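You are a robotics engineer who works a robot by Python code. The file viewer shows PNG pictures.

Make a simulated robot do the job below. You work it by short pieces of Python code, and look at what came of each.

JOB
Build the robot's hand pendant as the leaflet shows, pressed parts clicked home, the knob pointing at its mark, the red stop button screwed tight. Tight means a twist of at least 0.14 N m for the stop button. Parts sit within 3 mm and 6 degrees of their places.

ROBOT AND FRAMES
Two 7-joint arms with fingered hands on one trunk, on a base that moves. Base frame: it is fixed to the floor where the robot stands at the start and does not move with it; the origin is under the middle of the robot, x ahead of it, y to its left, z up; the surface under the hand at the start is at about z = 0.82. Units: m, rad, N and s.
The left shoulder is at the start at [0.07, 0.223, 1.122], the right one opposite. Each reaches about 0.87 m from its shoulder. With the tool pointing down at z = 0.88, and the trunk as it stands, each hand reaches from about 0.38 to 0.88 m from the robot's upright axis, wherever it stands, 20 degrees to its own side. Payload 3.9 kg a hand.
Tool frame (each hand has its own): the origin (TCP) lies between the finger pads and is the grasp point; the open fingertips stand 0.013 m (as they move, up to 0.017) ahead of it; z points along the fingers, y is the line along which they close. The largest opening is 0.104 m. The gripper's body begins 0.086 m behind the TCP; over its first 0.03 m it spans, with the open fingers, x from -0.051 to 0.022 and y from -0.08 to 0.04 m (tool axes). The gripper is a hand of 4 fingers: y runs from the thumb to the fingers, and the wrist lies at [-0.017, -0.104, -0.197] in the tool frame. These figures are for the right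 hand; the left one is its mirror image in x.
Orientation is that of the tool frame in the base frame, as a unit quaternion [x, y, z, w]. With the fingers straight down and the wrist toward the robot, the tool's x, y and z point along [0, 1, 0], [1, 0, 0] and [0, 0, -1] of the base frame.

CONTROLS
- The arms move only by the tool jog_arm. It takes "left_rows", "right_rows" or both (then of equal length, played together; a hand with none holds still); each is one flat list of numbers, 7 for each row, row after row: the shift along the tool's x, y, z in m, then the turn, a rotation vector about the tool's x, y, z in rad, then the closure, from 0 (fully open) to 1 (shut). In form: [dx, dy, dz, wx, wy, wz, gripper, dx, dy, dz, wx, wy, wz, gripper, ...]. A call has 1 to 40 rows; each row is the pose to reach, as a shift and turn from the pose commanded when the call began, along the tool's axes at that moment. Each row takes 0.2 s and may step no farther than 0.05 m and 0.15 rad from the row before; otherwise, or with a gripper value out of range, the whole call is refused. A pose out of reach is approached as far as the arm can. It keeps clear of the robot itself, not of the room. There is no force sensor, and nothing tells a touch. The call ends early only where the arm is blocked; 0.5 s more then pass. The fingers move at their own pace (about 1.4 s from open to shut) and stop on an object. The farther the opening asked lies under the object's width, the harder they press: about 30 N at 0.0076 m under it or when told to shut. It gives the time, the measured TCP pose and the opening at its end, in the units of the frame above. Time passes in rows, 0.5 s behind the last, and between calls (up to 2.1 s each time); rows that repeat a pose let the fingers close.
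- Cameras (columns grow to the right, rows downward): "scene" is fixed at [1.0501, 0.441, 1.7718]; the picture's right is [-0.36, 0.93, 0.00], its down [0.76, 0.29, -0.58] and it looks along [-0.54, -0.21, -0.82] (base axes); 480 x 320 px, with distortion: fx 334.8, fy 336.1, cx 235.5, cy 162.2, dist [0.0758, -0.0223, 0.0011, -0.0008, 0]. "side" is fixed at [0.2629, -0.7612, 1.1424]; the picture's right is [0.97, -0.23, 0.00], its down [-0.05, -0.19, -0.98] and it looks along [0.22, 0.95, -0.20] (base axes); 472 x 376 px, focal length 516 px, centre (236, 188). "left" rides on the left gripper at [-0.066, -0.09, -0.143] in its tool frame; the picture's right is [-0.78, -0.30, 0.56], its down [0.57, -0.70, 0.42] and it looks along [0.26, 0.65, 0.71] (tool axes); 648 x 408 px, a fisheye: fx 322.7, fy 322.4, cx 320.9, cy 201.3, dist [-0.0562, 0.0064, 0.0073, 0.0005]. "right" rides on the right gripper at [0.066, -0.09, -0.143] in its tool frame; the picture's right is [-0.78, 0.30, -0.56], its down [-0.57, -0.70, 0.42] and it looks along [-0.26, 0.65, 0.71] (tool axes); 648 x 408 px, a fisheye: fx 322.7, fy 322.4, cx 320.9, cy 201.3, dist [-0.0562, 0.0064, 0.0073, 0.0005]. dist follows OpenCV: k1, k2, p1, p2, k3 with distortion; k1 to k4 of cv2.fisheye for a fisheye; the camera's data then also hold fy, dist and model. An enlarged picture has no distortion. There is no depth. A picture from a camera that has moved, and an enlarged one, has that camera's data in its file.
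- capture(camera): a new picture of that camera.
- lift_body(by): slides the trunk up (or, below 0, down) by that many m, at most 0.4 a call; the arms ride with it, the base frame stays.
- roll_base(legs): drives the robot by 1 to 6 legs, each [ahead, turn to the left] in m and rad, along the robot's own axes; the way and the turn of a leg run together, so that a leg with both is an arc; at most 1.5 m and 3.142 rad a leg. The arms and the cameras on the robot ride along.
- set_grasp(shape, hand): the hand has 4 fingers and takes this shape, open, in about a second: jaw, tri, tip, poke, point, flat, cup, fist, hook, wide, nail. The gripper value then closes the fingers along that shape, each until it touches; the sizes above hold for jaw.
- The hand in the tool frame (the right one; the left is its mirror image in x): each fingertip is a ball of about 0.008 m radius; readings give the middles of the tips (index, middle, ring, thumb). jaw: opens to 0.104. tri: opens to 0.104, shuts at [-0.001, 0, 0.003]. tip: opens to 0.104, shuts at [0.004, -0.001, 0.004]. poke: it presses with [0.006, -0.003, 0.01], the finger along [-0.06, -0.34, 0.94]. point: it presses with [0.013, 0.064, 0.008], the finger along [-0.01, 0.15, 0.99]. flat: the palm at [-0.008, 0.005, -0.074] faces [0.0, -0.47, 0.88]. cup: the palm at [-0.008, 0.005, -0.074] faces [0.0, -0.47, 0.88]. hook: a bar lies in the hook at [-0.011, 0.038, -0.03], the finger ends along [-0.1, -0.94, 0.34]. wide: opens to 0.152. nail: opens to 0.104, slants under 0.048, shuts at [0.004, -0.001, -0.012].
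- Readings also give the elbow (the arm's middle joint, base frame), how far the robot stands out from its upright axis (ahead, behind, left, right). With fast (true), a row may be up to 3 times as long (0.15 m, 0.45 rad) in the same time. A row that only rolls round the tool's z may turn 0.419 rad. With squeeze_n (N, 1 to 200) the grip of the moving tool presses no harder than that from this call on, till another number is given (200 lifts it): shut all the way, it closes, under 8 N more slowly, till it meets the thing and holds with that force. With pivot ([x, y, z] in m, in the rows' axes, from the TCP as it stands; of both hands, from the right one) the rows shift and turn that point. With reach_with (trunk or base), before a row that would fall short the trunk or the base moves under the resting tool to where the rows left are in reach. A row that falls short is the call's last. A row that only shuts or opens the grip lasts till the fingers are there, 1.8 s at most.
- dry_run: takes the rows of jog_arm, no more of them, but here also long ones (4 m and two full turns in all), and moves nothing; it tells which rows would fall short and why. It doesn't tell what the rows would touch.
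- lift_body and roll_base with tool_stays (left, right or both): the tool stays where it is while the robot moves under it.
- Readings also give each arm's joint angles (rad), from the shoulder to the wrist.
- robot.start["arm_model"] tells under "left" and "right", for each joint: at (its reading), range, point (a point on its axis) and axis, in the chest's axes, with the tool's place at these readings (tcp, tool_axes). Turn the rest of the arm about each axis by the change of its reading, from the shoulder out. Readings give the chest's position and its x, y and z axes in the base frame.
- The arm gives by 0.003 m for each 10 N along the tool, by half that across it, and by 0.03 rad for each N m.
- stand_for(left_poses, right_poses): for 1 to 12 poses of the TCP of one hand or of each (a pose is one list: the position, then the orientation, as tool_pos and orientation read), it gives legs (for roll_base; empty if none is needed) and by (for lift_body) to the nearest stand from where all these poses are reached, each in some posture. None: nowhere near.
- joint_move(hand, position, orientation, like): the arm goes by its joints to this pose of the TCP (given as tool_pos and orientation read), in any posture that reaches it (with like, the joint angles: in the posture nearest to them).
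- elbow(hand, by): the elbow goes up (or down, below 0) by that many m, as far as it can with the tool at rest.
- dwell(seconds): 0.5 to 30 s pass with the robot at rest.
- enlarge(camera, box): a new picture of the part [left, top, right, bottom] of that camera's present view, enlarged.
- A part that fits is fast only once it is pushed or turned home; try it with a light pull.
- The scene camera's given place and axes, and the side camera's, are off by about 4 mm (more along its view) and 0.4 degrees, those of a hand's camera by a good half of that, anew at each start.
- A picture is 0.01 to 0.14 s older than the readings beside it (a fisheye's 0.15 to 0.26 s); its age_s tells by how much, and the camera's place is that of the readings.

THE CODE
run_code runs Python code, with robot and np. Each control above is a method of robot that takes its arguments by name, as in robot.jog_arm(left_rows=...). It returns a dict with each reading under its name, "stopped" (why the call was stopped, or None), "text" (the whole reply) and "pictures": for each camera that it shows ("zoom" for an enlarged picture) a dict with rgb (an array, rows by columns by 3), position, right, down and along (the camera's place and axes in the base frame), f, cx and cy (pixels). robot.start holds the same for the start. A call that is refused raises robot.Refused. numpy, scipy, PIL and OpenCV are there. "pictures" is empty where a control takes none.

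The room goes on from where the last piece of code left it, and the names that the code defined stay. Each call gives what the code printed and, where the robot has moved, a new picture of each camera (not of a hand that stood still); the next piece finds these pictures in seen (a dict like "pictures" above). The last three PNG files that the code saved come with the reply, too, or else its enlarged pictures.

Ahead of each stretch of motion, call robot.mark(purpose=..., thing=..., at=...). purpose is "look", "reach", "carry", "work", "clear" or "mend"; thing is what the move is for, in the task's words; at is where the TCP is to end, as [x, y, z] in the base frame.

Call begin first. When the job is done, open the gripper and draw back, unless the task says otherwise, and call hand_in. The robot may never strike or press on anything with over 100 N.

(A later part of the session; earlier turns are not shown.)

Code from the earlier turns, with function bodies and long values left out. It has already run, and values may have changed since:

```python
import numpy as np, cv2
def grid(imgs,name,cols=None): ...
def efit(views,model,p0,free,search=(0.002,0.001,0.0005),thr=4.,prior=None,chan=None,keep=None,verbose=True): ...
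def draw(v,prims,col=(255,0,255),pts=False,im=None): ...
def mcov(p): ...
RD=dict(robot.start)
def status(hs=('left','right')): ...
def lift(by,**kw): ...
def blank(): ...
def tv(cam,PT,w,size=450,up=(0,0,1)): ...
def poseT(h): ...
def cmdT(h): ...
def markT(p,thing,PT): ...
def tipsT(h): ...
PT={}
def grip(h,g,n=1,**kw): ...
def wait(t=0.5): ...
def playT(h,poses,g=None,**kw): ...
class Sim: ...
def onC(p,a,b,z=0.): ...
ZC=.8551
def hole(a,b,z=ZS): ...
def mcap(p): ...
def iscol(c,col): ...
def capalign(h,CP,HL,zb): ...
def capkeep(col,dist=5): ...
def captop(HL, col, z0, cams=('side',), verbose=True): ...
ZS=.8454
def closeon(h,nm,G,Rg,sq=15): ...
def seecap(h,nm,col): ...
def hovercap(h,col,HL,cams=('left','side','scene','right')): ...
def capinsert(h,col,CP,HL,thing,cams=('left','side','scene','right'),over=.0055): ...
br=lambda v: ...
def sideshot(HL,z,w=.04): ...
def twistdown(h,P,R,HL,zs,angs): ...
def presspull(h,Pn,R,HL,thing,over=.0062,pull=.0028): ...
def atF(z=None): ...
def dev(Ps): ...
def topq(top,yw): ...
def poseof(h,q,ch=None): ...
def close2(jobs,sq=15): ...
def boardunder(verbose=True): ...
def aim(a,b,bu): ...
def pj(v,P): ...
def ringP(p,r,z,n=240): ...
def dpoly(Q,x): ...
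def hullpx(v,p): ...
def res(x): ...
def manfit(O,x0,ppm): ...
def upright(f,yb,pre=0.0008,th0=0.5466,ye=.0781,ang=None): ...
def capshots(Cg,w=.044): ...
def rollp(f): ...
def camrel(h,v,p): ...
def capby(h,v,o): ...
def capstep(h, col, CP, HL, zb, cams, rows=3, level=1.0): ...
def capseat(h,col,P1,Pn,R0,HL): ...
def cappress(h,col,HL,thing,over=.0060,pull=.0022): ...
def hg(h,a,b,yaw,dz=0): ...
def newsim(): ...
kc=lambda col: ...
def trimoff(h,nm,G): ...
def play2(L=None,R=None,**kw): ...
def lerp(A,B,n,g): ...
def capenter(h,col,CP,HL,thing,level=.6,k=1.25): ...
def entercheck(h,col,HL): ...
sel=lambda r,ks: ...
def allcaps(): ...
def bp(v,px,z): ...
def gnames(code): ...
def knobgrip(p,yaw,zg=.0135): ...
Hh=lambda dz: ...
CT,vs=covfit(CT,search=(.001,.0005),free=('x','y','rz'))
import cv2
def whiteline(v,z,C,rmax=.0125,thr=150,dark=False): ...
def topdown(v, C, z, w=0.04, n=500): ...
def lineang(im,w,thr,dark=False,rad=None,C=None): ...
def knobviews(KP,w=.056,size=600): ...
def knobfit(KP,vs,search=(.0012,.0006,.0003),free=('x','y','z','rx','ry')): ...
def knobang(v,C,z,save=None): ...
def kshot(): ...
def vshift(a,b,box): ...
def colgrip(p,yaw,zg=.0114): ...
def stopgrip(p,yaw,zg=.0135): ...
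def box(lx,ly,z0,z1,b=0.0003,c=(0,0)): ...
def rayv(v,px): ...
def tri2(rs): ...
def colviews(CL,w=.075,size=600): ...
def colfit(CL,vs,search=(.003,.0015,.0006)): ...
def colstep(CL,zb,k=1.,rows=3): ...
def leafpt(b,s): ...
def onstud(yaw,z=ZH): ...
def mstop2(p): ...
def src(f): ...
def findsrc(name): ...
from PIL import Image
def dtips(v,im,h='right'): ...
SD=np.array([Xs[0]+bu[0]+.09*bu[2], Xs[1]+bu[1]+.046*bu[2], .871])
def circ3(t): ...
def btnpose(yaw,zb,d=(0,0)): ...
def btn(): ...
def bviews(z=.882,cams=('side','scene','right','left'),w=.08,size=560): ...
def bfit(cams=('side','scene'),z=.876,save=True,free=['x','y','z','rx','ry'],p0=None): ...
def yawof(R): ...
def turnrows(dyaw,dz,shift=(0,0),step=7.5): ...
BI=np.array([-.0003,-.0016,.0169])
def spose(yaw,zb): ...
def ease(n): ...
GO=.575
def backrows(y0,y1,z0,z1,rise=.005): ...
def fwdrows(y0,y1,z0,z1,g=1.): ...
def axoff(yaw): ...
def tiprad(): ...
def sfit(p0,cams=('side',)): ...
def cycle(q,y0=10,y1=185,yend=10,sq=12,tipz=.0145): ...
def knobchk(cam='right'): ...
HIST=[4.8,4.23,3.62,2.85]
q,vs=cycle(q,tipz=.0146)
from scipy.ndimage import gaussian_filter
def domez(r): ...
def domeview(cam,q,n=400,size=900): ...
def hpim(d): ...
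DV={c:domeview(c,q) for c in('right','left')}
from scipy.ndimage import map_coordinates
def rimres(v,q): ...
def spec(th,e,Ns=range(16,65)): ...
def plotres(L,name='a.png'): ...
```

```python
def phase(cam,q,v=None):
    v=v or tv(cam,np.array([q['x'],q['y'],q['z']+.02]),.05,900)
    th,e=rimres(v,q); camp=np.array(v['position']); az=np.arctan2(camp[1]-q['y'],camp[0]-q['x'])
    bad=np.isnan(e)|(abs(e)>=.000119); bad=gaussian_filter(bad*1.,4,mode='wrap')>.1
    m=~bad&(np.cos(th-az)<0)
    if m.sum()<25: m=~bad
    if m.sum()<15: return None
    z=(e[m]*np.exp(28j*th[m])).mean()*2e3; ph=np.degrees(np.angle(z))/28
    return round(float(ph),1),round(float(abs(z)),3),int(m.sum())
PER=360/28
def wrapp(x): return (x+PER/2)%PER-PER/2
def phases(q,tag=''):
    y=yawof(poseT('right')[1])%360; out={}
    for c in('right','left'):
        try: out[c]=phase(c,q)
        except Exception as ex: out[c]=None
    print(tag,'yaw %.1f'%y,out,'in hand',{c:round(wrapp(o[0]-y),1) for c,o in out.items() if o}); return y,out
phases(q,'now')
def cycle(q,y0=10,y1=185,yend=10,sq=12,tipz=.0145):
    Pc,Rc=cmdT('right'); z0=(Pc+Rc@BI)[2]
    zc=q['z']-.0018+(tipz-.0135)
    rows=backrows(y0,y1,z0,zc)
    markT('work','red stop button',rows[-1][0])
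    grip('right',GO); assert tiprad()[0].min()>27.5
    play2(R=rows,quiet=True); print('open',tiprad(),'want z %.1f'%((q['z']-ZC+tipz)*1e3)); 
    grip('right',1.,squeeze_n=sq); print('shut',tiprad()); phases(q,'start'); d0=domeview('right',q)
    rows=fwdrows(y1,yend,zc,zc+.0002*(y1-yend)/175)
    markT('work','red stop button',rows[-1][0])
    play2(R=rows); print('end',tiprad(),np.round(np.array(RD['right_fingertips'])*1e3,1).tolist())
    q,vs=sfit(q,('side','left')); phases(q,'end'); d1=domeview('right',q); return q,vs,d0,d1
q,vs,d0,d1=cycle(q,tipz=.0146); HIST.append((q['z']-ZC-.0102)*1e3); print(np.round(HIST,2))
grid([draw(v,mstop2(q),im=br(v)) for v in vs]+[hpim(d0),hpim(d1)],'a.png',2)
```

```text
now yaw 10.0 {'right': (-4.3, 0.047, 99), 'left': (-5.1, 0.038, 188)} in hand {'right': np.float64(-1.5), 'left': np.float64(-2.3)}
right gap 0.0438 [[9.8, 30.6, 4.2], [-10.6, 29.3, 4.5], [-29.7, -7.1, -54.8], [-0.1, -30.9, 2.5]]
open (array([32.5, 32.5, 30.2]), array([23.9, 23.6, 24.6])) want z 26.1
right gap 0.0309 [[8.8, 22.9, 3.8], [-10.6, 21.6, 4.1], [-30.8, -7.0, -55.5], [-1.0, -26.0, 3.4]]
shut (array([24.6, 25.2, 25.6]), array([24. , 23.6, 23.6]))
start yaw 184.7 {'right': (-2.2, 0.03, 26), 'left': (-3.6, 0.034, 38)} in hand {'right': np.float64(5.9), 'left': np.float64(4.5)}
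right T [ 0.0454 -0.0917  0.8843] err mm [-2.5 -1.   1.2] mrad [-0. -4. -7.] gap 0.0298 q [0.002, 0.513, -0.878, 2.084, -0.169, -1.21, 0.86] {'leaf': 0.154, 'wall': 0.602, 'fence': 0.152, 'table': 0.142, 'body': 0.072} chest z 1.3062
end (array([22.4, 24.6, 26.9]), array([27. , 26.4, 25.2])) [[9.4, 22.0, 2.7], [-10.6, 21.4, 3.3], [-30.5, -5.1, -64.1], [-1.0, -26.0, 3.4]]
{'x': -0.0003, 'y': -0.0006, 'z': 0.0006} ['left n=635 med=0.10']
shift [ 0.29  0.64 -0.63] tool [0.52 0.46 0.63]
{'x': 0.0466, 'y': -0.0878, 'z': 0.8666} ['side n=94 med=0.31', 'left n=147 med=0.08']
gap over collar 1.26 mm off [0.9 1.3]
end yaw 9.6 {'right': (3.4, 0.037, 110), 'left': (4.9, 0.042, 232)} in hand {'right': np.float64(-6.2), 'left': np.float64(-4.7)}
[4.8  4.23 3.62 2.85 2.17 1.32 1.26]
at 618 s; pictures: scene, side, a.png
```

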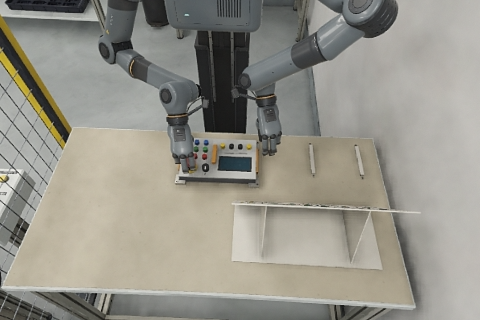

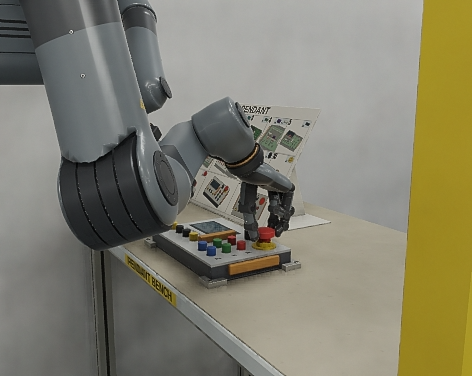

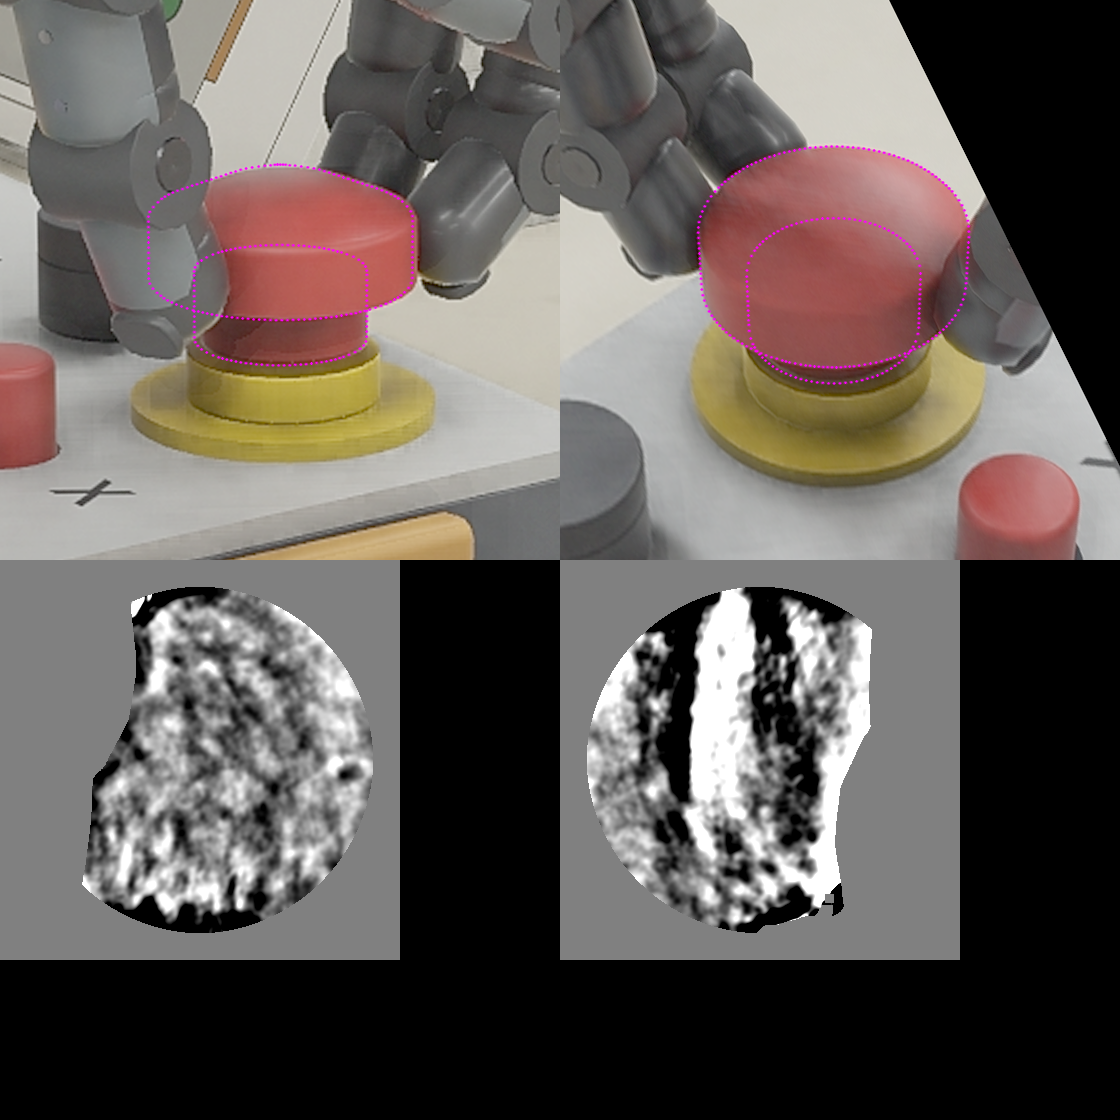

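```python
def fine(d,s1=1.5,s2=5):
    L=np.log(d['im'].astype(np.float32).sum(2)+1); m=d['m']; gf=lambda x,s: gaussian_filter(x*m,s)/np.maximum(gaussian_filter(m*1.,s),1e-3)
    h=(gf(L,s1)-gf(L,s2)); m2=cv2.erode(m.astype(np.uint8),np.ones((15,15)))>0
    sd=np.sqrt(gaussian_filter(h*h*m2,12)/np.maximum(gaussian_filter(m2*1.,12),1e-3))+1e-5
    return (h/sd*m2).astype(np.float32),m2
def rotcorr(da,db,angs=np.arange(-360,0,1.)):
    a,ma=fine(da); b,mb=fine(db); out=[]
    for an in angs:
        M=cv2.getRotationMatrix2D((199.5,199.5),an,1.); ar=cv2.warpAffine(a,M,(400,400)); mr=cv2.warpAffine(ma.astype(np.float32),M,(400,400))>.5
        n=(mr&mb).sum(); cc=cv2.matchTemplate(np.pad(b,6),ar,cv2.TM_CCORR); out.append(cc.max()/max(n,1) if n>8000 else 0)
    out=np.array(out); k=np.argsort(-out)[:6]; return [(float(angs[i]),round(float(out[i]),2)) for i in k],round(float(np.median(out)),2)
print('start->end',rotcorr(d0,d1))
print('before->start',rotcorr(DV['right'],d0))
print('before->end',rotcorr(DV['right'],d1))
dl=domeview('left',q); print('left before->end',rotcorr(DV['left'],dl))
v=tv('side',np.array([SD[0],SD[1],ZC+.012]),.05,1000)
grid([br(v)],'b.png',1)
allcaps()
```

```text
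start->end ([(-173.0, 0.08), (-172.0, 0.07), (-174.0, 0.07), (-349.0, 0.07), (-9.0, 0.07), (-8.0, 0.07)], 0.03)
before->start ([(-342.0, 0.08), (-343.0, 0.08), (-341.0, 0.08), (-344.0, 0.08), (-304.0, 0.08), (-305.0, 0.07)], 0.03)
before->end ([(-360.0, 0.37), (-1.0, 0.34), (-359.0, 0.33), (-2.0, 0.28), (-358.0, 0.27), (-3.0, 0.22)], 0.03)
left before->end ([(-2.0, 0.14), (-3.0, 0.13), (-1.0, 0.12), (-347.0, 0.12), (-346.0, 0.11), (-4.0, 0.1)], 0.03)
board vs cover mm [0.36 0.05] mrad 4.1 [[0.3, -0.1], [0.2, -0.1], [0.1, -0.0], [-0.1, -0.0], [0.6, 0.1], [0.4, -0.0], [0.7, -0.2], [0.5, -0.3], [0.6, 0.0], [0.8, -0.3]]
(-0.044, 0.01) yel 13.70; (-0.044, 0.04) blk 13.56; (-0.044, 0.07) blk 13.42; (-0.044, 0.1) yel 13.37; (0.004, -0.048) red 13.95; (-0.026, -0.048) grn 13.96; (-0.026, -0.08) grn 14.01; (-0.056, -0.048) blu 13.95; (0.004, -0.08) red 13.97; (-0.056, -0.08) blu 14.05;
at 618 s; pictures: b.png, a.png
```

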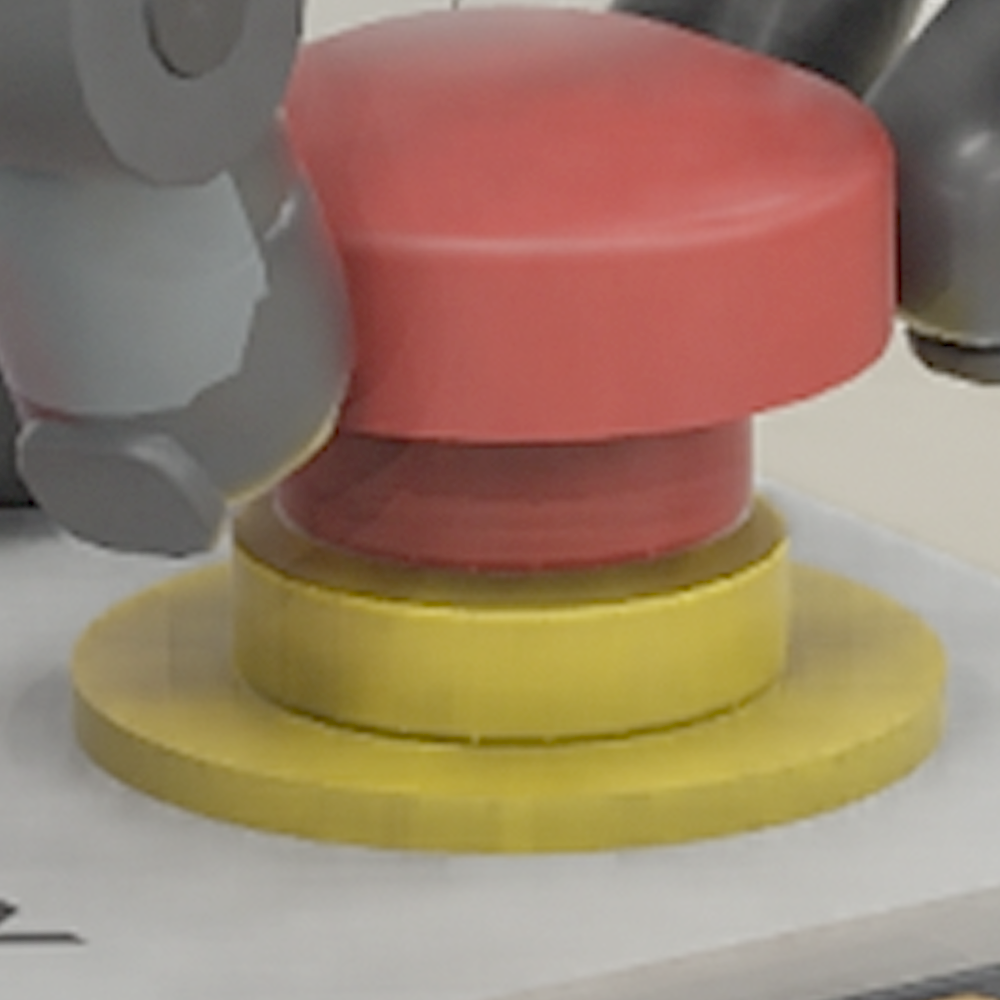

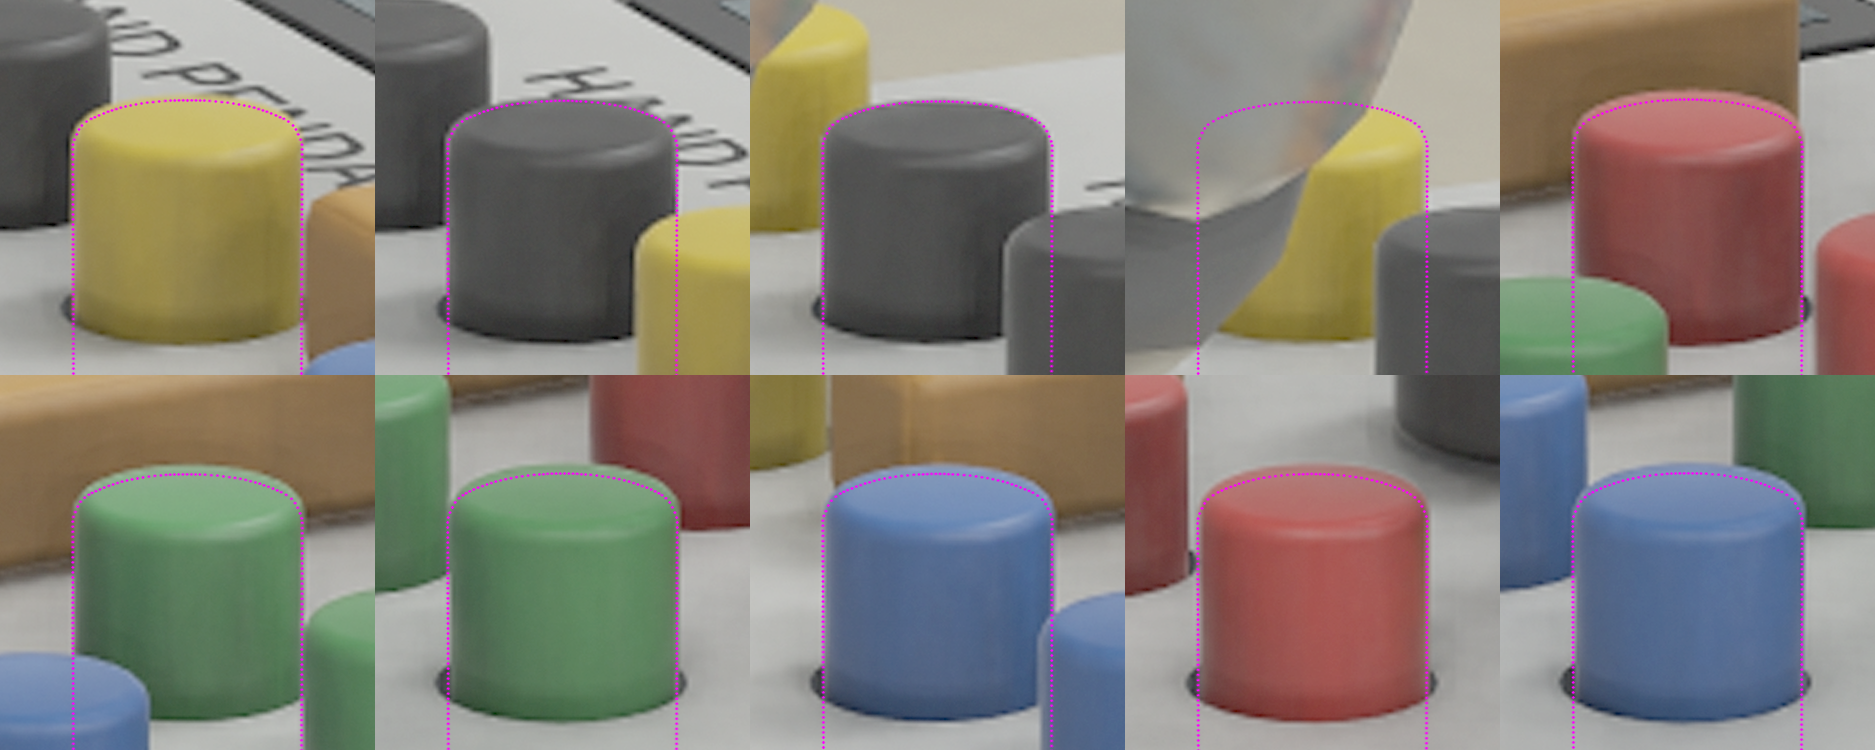

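```python
def regrip(y0,y1,tipcmd,sq=12):
    Pc,Rc=cmdT('right'); z0=(Pc+Rc@BI)[2]; zc=ZC+tipcmd-.0135
    rows=backrows(y0,y1,z0,zc)
    markT('work','red stop button',rows[-1][0])
    grip('right',GO); assert tiprad()[0].min()>27.5
    play2(R=rows,quiet=True); print('open',tiprad()); return zc
zc=regrip(10,185,.0257)
q,vs=sfit(dict(q,y=-.0887,z=q['z']-.0006))
def capz(which=((.004,-.08,'red'),(-.056,-.08,'blu'))):
    out=[]
    for a,b,col in which:
        H=hole(a,b,ZS); v=tv('side',(H['x'],H['y'],ZC+.009),.026,375)
        try: qq=efit([v],mcap,dict(H,rx=0,ry=0),['x','z'],search=(.001,.0004),keep=capkeep(col),thr=2.5,prior=dict(x=.001),verbose=False); out.append(round((qq['z']+.023-ZC)*1e3,2))
        except Exception: out.append(None)
    return out
print(capz())
v=tv('side',np.array([SD[0]-.015,SD[1],ZC+.015]),.10,900)
grid([dtips(v,br(v))],'a.png',1)
```

```text
right gap 0.0441 [[9.3, 29.3, 4.2], [-10.6, 30.2, 4.0], [-29.6, -5.9, -55.6], [0.1, -31.3, 2.9]]
open (array([32.5, 34.4, 29.2]), array([25.3, 25.5, 25.7]))
{'x': 0.0468, 'z': 0.866} ['side n=120 med=0.07']
gap over collar 0.71 mm off [1.2 0.4]
[np.float64(12.61), np.float64(13.25)]
at 625 s; pictures: scene, right, side, a.png
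```

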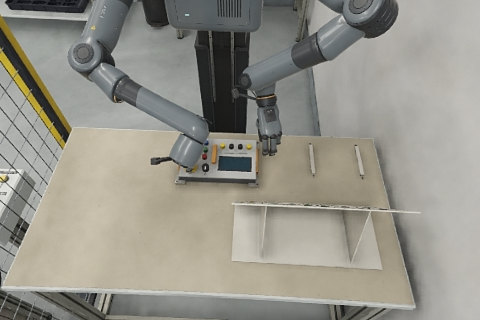

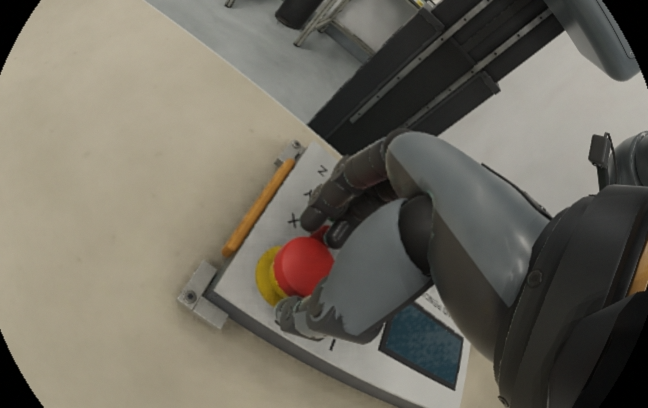

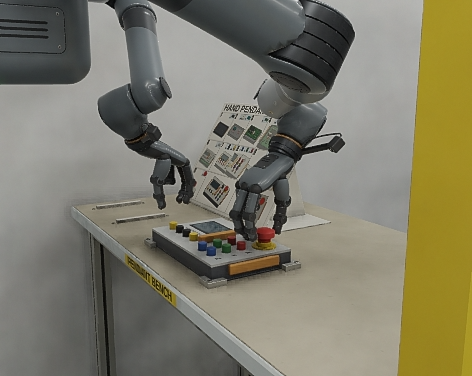

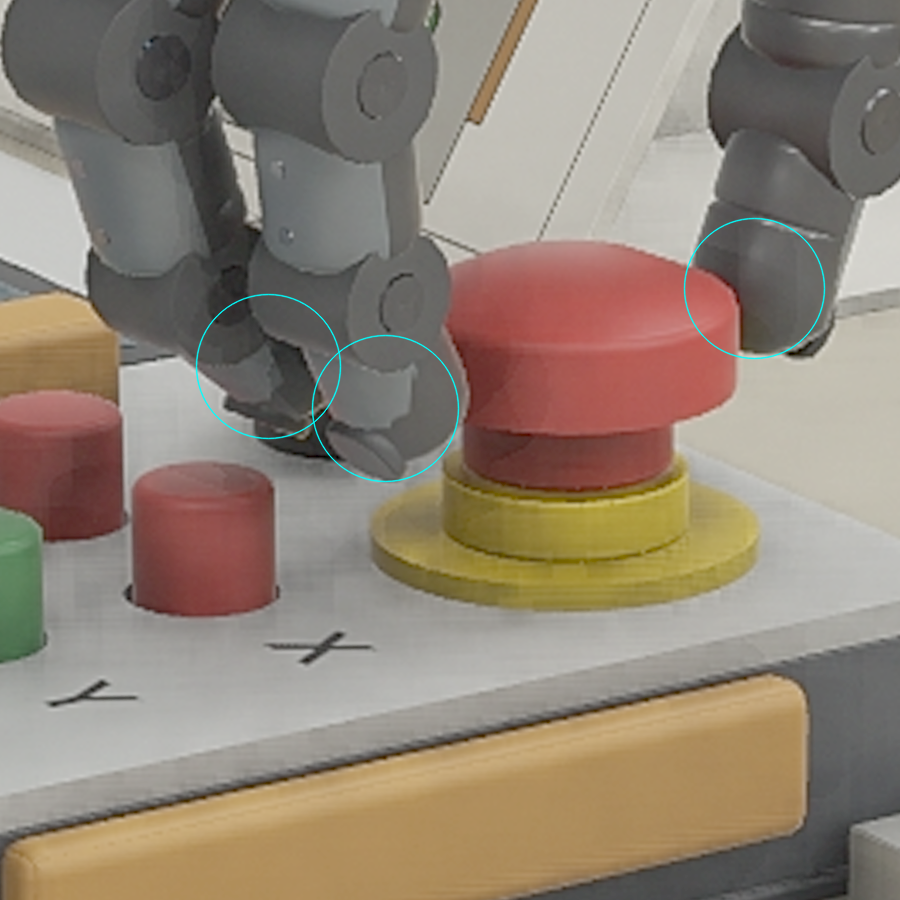

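```python
grip('right',1.,squeeze_n=12); print('shut',tiprad()); ph0=phases(q,'start'); d0=domeview('right',q)
rows=fwdrows(185,10,zc,zc-.0018)
markT('work','red stop button',rows[-1][0])
play2(R=rows); print('end',tiprad(),np.round(np.array(RD['right_fingertips'])*1e3,1).tolist())
q,vs=sfit(q,('side','left')); ph1=phases(q,'end'); d1=domeview('right',q); print(capz(((-.026,-.08,'grn'),(-.056,-.08,'blu'))))
print('start->end',rotcorr(d0,d1))
v=tv('side',np.array([SD[0],SD[1],ZC+.012]),.06,800)
grid([br(v),draw(vs[1],mstop2(q),im=br(vs[1]))],'a.png',2)
```

```text
right gap 0.0292 [[9.0, 21.6, 4.1], [-11.7, 20.5, 2.7], [-29.8, -6.8, -59.5], [0.2, -26.3, 2.6]]
shut (array([25. , 25.8, 24.3]), array([25.2, 26.5, 26. ]))
start yaw 185.0 {'right': (2.5, 0.022, 140), 'left': (3.9, 0.032, 31)} in hand {'right': np.float64(-2.5), 'left': np.float64(-1.1)}
right T [ 0.0509 -0.0973  0.8845] err mm [ 3.  -6.7  2.1] mrad [  1. -14.  -7.] gap 0.0125 q [0.017, 0.548, -0.885, 2.087, -0.162, -1.197, 0.885] {'leaf': 0.159, 'wall': 0.61, 'fence': 0.14, 'table': 0.141, 'body': 0.077} chest z 1.3055
end (array([20.3, 22.6, 22.1]), array([26.2, 28.9, 28.9])) [[7.7, 16.3, 3.7], [-11.0, 6.7, 0.7], [-30.8, -4.3, -64.0], [-10.9, -13.3, 0.1]]
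{'x': -0.001, 'y': -0.001, 'z': 0.0002} ['left n=657 med=0.09']
shift [ 1.03  1.02 -0.22] tool [0.65 1.29 0.24]
{'x': 0.045, 'y': -0.0881, 'z': 0.8665} ['side n=65 med=0.20', 'left n=154 med=0.12']
gap over collar 1.16 mm off [-0.7  1. ]
end yaw 9.6 {'right': (-5.5, 0.039, 92), 'left': (-4.9, 0.042, 49)} in hand {'right': np.float64(-2.3), 'left': np.float64(-1.7)}
[np.float64(13.48), np.float64(13.53)]
start->end ([(-181.0, 0.09), (-180.0, 0.09), (-182.0, 0.08), (-144.0, 0.08), (-167.0, 0.08), (-166.0, 0.07)], 0.03)
at 631 s; pictures: scene, right, side, a.png
```

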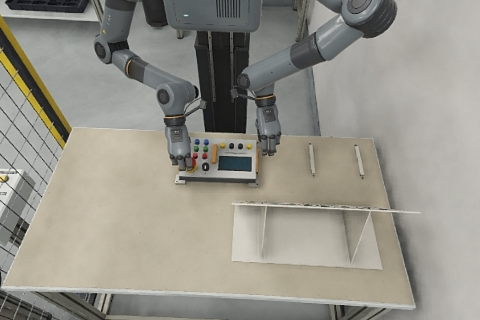

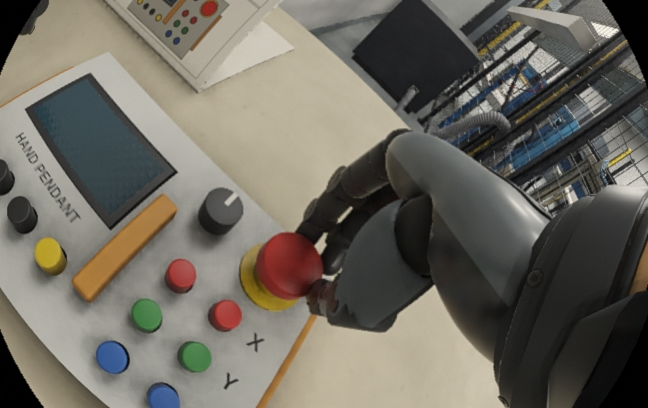

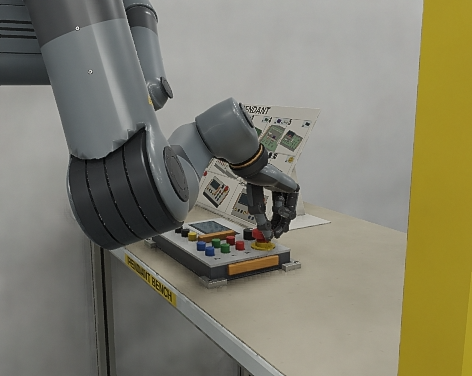

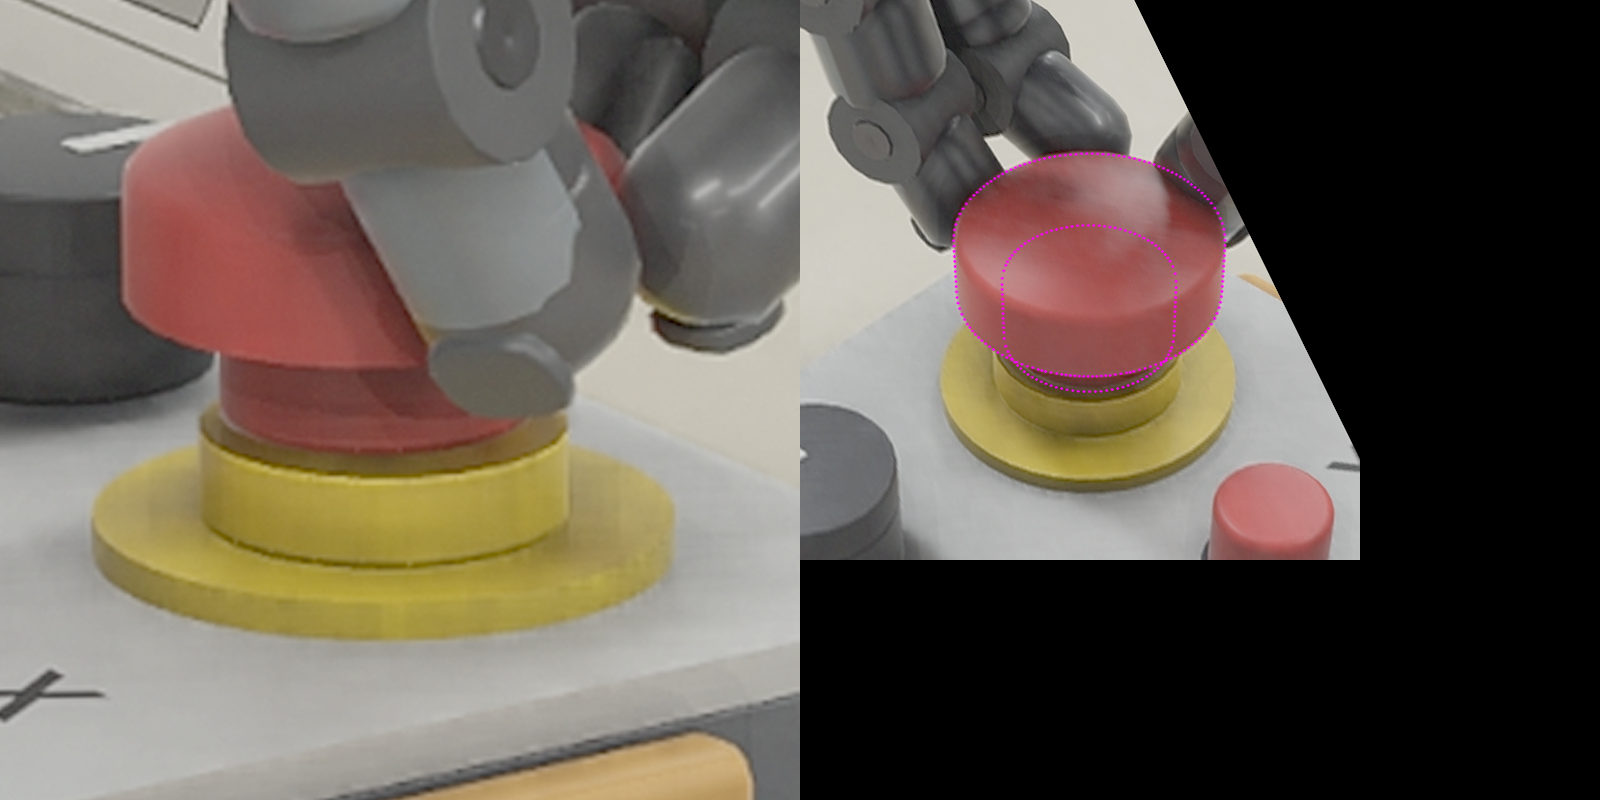

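```python
P,R=poseT('right'); Pc,Rc=cmdT('right')
print(np.round((tipsT('right')-[SD[0],SD[1],ZC])*1e3,1))
tgt=P+[.001,-.0022,-.0012]
markT('mend','red stop button',tgt)
playT('right',[(Pc+(tgt-Pc)*t,Rc) for t in(.4,.8,1.)],g=1.)
print(np.round(np.array(RD['right_fingertips'])*1e3,1).tolist()); print(np.round((tipsT('right')-[SD[0],SD[1],ZC])*1e3,1))
grip('right',.53); print(tiprad()); status(['right'])
q,vs=sfit(dict(q,x=SD[0],y=SD[1],z=.866),('side','left')); ph2=phases(q,'released'); print(capz(((-.026,-.08,'grn'),(-.056,-.08,'blu'))))
v=tv('side',np.array([SD[0],SD[1],ZC+.015]),.09,700)
grid([dtips(v,br(v)),draw(vs[1],mstop2(q),im=br(vs[1])),knobchk('right')],'a.png',3)
```

```text
[[ 20.2   2.1  26.2]
 [ 13.7 -18.   28.9]
 [  4.2 -39.6  93.3]
 [ -6.  -21.2  28.9]]
right T [ 0.0526 -0.0997  0.8855] err mm [ 0.6 -0.2  2.2] mrad [ -1. -12.   0.] gap 0.0084 q [0.016, 0.564, -0.873, 2.094, -0.141, -1.185, 0.874] {'leaf': 0.161, 'wall': 0.615, 'fence': 0.137, 'table': 0.143, 'body': 0.079} chest z 1.3062
[[8.1, 15.5, 4.6], [-10.9, 4.2, 1.6], [-30.8, -4.3, -64.0], [-9.5, -11.6, 1.3]]
[[ 20.9  -0.   26.2]
 [ 13.  -20.7  29. ]
 [  6.1 -41.9  94.3]
 [ -2.8 -22.1  28.8]]
right gap 0.0494 [[10.2, 32.6, 4.4], [-11.2, 32.2, 4.0], [-30.0, -6.3, -53.7], [0.7, -34.0, 3.1]]
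(array([36. , 41.3, 31.9]), array([24.6, 25. , 24.3]))
right T [ 0.0506 -0.0981  0.8833] err mm [-1.3  1.5  0. ] mrad [-0. -7.  2.] gap 0.0494 q [0.016, 0.557, -0.878, 2.091, -0.14, -1.192, 0.873] {'leaf': 0.159, 'wall': 0.611, 'fence': 0.14, 'table': 0.144, 'body': 0.078} chest z 1.3067
{'x': -0.0012, 'y': -0.0002, 'z': 0.0002} ['left n=643 med=0.08']
shift [ 1.23  0.18 -0.24] tool [-0.2   1.22  0.27]
{'x': 0.0451, 'y': -0.0881, 'z': 0.8656} ['side n=93 med=0.16', 'left n=143 med=0.07']
gap over collar 0.29 mm off [-0.5  1. ]
released yaw 10.1 {'right': (-3.2, 0.047, 233), 'left': (-3.3, 0.051, 280)} in hand {'right': np.float64(-0.5), 'left': np.float64(-0.6)}
[np.float64(13.38), np.float64(13.43)]
{'x': -0.0017, 'y': -0.0004, 'z': 0.0} ['right n=841 med=0.10']
shift [ 1.65  0.42 -0.  ] tool [0.12 1.7  0.04]
right knob angle 0.0 [9.8 3. ]
at 634 s; pictures: scene, right, side
```

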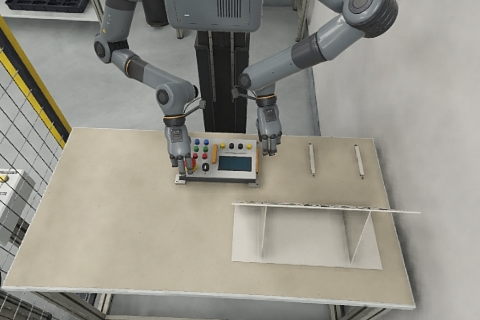

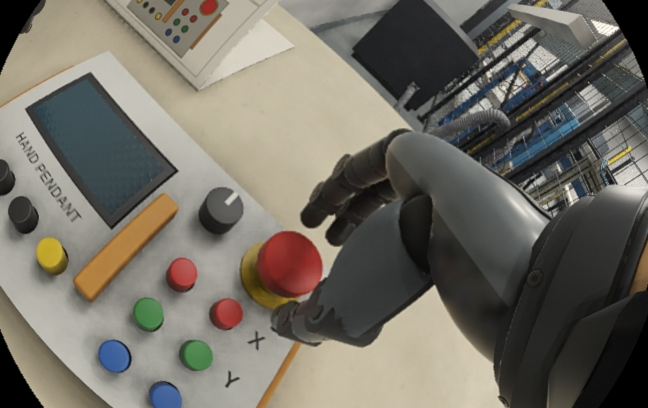

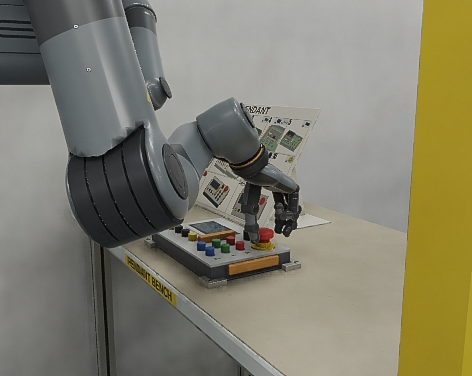

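```python
SD0=SD.copy(); SD=np.array([q['x'],q['y']-.0003,.871])
Pc,Rc=cmdT('right'); zc=ZC+.0247-.0135
A=(Pc,Rc); B_=spose(32,zc); M_=spose(18,zc+.003)
rows=lerp(A,M_,2,.55)+lerp(M_,B_,3,.56)
markT('work','red stop button',B_[0])
play2(R=rows,quiet=True); print('open',tiprad())
def covyaw():
    v=tv('right',onC(CT,-.01,-.02),.22,900)
    c=efit([v],mcov,CT,['x','y','z','rz'],search=(.003,.001,.0005),verbose=False)
    return (yawof(poseT('right')[1])-np.degrees(c['rz']-CT['rz']))
grip('right',1.,squeeze_n=12); print('shut',tiprad()); pa=phases(q,'gripped'); ya=covyaw(); da=domeview('left',q); print('hand yaw vs cover %.2f'%ya)
blank()
```

```text
open (array([32.7, 33.3, 30.9]), array([25.5, 25.6, 25.5]))
right gap 0.0291 [[9.5, 19.5, 4.0], [-9.9, 19.6, 3.4], [-30.6, -6.9, -54.9], [-0.4, -28.3, 3.0]]
shut (array([22.9, 23.1, 27. ]), array([25.5, 26.3, 25.4]))
gripped yaw 31.7 {'right': (-3.3, 0.043, 105), 'left': (-3.8, 0.036, 230)} in hand {'right': np.float64(3.6), 'left': np.float64(3.1)}
hand yaw vs cover 31.66
at 636 s; pictures: scene, right, side, a.png
```

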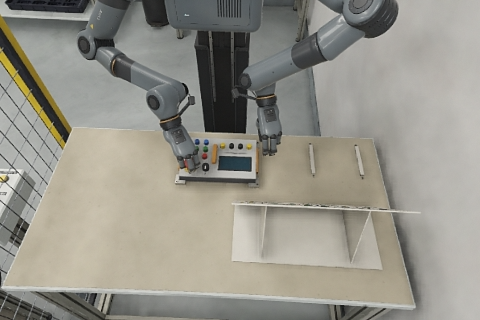

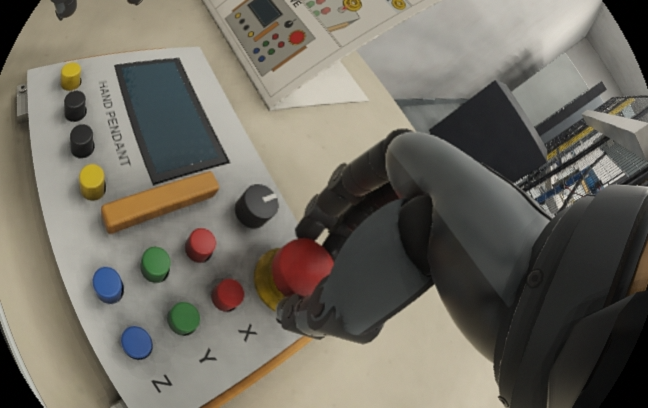

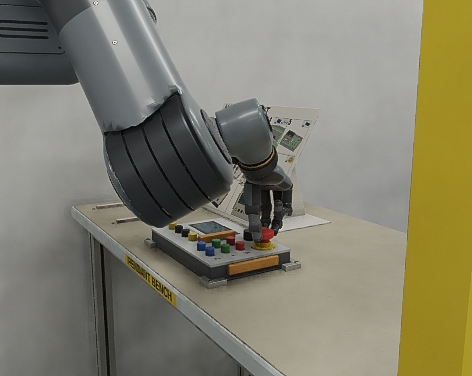

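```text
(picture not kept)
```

```python
playT('right',turnrows(-8,0.,step=3),g=1.)
print(np.round(np.array(RD['right_fingertips'])*1e3,1).tolist()); wait()
pb=phases(q,'twisted'); yb=covyaw(); print('hand yaw vs cover %.2f'%yb,'cmd %.2f'%yawof(cmdT('right')[1]))
grid([br(tv('right',np.array([SD[0],SD[1],.882]),.08,600)),br(tv('side',np.array([SD[0],SD[1],.876]),.08,600))],'a.png',2)
```

```text
right T [ 0.046  -0.0879  0.884 ] err mm [-1.3  1.6  0.8] mrad [ 1. -4.  7.] gap 0.028 q [0.065, 0.648, -0.894, 2.121, 0.038, -1.075, 0.681] {'leaf': 0.15, 'wall': 0.63, 'fence': 0.115, 'table': 0.152, 'body': 0.089} chest z 1.3067
[[8.4, 19.0, 4.6], [-9.9, 19.6, 3.4], [-30.3, -5.1, -64.2], [-3.3, -25.7, 1.5]]
twisted yaw 24.2 {'right': (-3.3, 0.029, 99), 'left': (-3.9, 0.032, 229)} in hand {'right': np.float64(-1.8), 'left': np.float64(-2.4)}
hand yaw vs cover 24.15 cmd 24.00
at 638 s; pictures: scene, right, side, a.png
```

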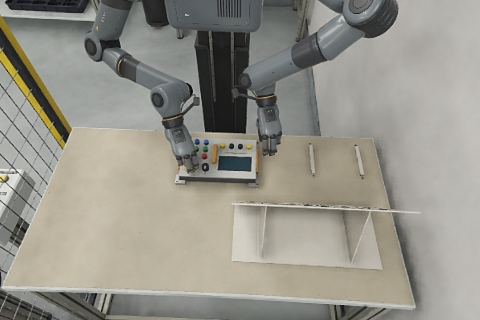

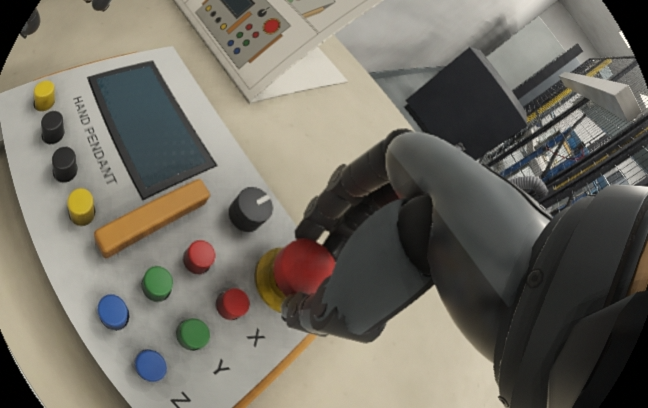

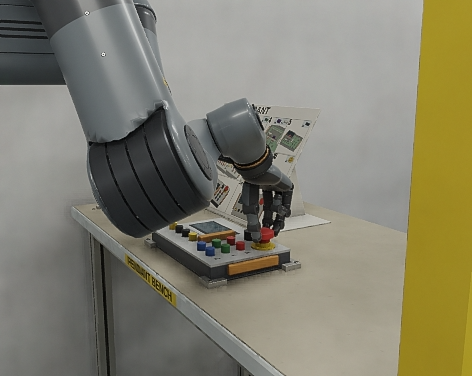

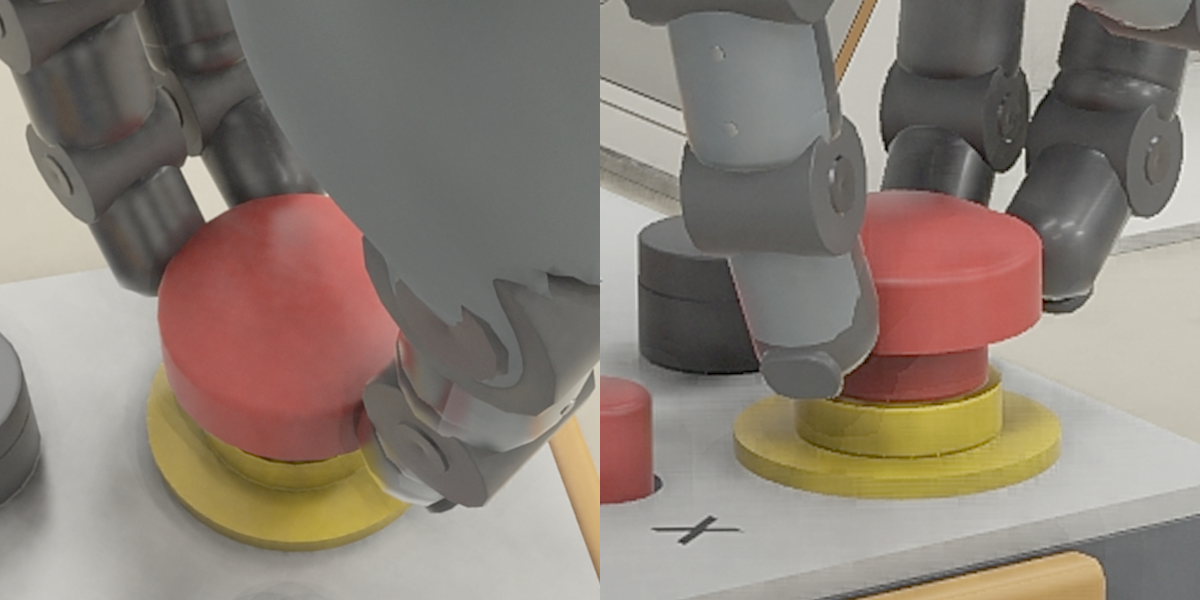

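```python
playT('right',[cmdT('right')]+turnrows(-7,0.,step=3),g=1.,squeeze_n=17)
print(np.round(np.array(RD['right_fingertips'])*1e3,1).tolist()); print(tiprad())
pc=phases(q,'twisted 17 N'); yc=covyaw(); print('hand yaw vs cover %.2f'%yc,'cmd %.2f'%yawof(cmdT('right')[1]))
grid([br(tv('right',np.array([SD[0],SD[1],.882]),.08,600)),br(tv('side',np.array([SD[0],SD[1],.876]),.08,600))],'a.png',2)
```

```text
right T [ 0.0465 -0.0879  0.8841] err mm [-0.9  1.7  0.9] mrad [ 2. -7. 11.] gap 0.0254 q [0.037, 0.588, -0.89, 2.105, -0.063, -1.134, 0.77] {'leaf': 0.151, 'wall': 0.616, 'fence': 0.131, 'table': 0.147, 'body': 0.08} chest z 1.3067
[[7.9, 17.4, 3.7], [-11.3, 17.7, 4.5], [-30.3, -5.1, -64.2], [-4.6, -26.8, 3.1]]
(array([20.5, 22.3, 25.7]), array([25.7, 24.9, 25.2]))
twisted 17 N yaw 17.6 {'right': (-4.4, 0.054, 104), 'left': (-4.0, 0.036, 260)} in hand {'right': np.float64(3.7), 'left': np.float64(4.1)}
hand yaw vs cover 18.04 cmd 17.00
at 639 s; pictures: scene, right, side, a.png
```

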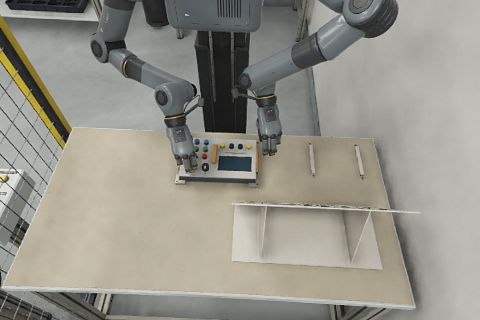

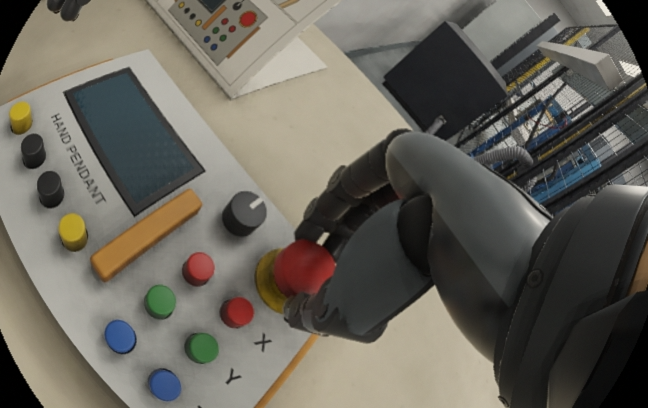

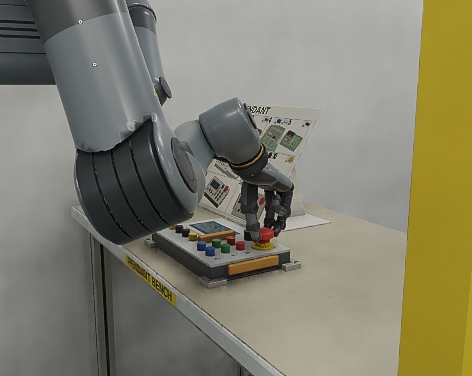

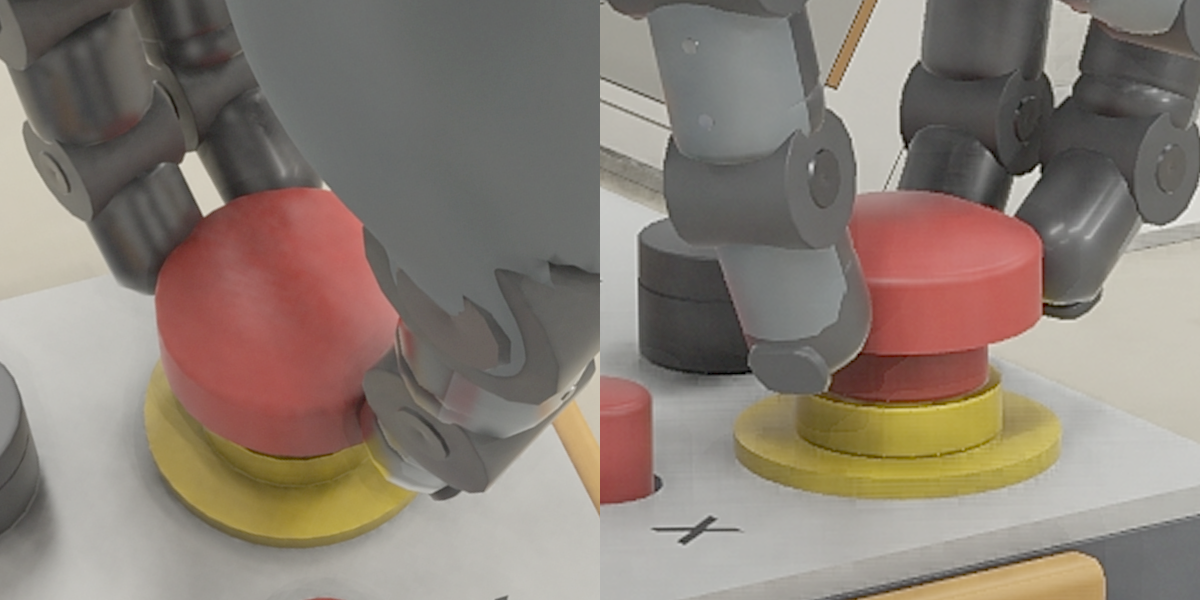

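```python
Pc,Rc=cmdT('right'); PL,RL=cmdT('left')
markT('clear','red stop button',Pc+[0,0,.16])
grip('right',.54); print(tiprad()); yd=covyaw(); print('hand yaw after release %.2f, sprang back %.1f mrad -> %.2f N m'%(yd,np.radians(yc-yd)*1e3,np.radians(yc-yd)/.03))
s=Sim(); s.jog('right',[(Pc+[0,0,.06],None)]); s.lift(.1)
zs=[.006,.018,.034,.050,.060]; gs=[.54,.5,.3,.1,0.]
play2(R=[(Pc+[0,0,z],Rc,g) for z,g in zip(zs,gs)],L=[(PL,RL,g) for g in(.5,.35,.2,.05,0.)],squeeze_n=200)
lift(.10)
wait()
status()
blank()
```

```text
right gap 0.0478 [[10.3, 31.1, 3.8], [-11.1, 32.7, 3.7], [-30.0, -6.6, -54.9], [0.3, -33.0, 3.2]]
(array([33.9, 35.5, 31.9]), array([25.1, 25.3, 24.3]))
hand yaw after release 16.89, sprang back 20.1 mrad -> 0.67 N m
jog right q=[0.07, 0.6, -0.85, 2.26, -0.0, -1.3, 0.75] elb=[-0.28 -0.39  1.06] {'l.lim': 0.19, 'arms': 0.069}
lift 1.407 {'l.lim': 0.19}
left T [-0.0241  0.1506  0.9007] err mm [-4.1  0.6  0.7] mrad [-1. -7.  0.] gap 0.1023 q [1.559, 0.946, -2.166, 2.33, -2.665, 1.316, -0.71] {'leaf': 0.159, 'wall': 0.169, 'fence': 0.603, 'table': 0.188, 'body': 0.071} chest z 1.3066
right T [ 0.0458 -0.0884  0.9438] err mm [-1.6  1.1  0.6] mrad [-2. -5. -0.] gap 0.095 q [0.086, 0.602, -0.853, 2.253, 0.005, -1.306, 0.761] {'leaf': 0.171, 'wall': 0.615, 'fence': 0.123, 'table': 0.164, 'body': 0.073} chest z 1.3066
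left T [-0.0235  0.151   1.0011] err mm [-3.5  1.   1.1] mrad [-1. -7.  0.] gap 0.1038 q [1.564, 0.953, -2.164, 2.335, -2.662, 1.316, -0.714] {'leaf': 0.204, 'wall': 0.167, 'fence': 0.604, 'table': 0.287, 'body': 0.071} chest z 1.4035
right T [ 0.0449 -0.088   1.0433] err mm [-2.5  1.5  0.1] mrad [-2. -5. -0.] gap 0.0955 q [0.089, 0.604, -0.853, 2.26, 0.009, -1.314, 0.761] {'leaf': 0.207, 'wall': 0.614, 'fence': 0.122, 'table': 0.258, 'body': 0.073} chest z 1.4035
at 645 s; pictures: scene, right, left, side, a.png
```

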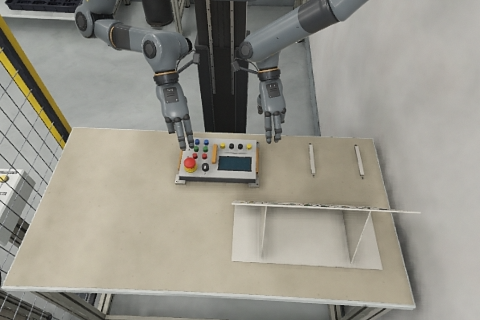

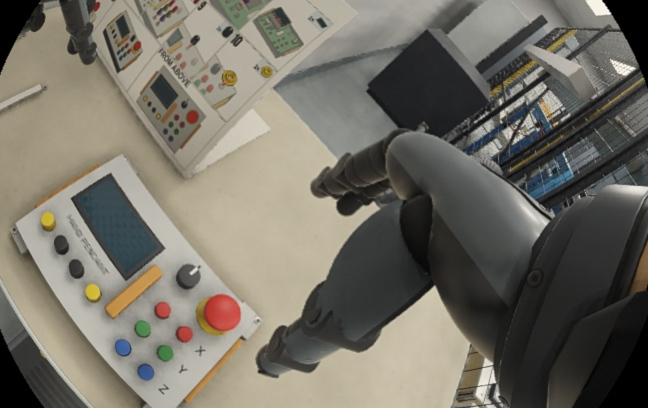

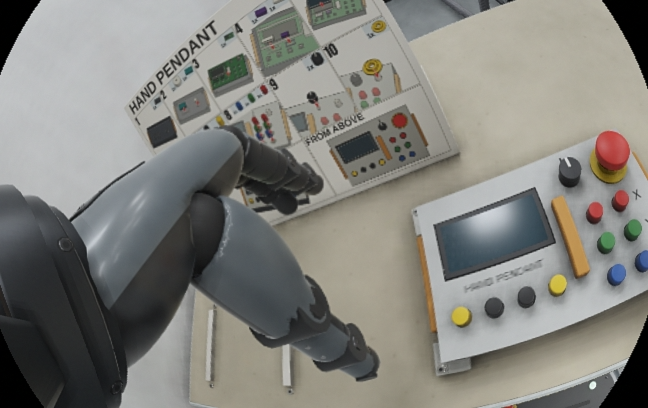

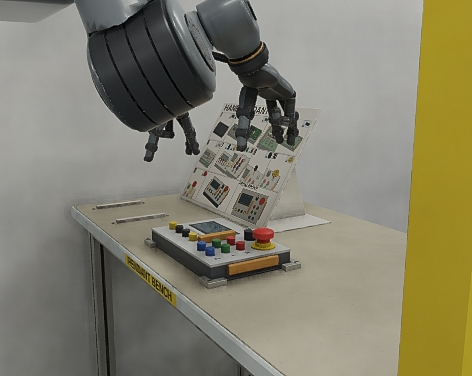

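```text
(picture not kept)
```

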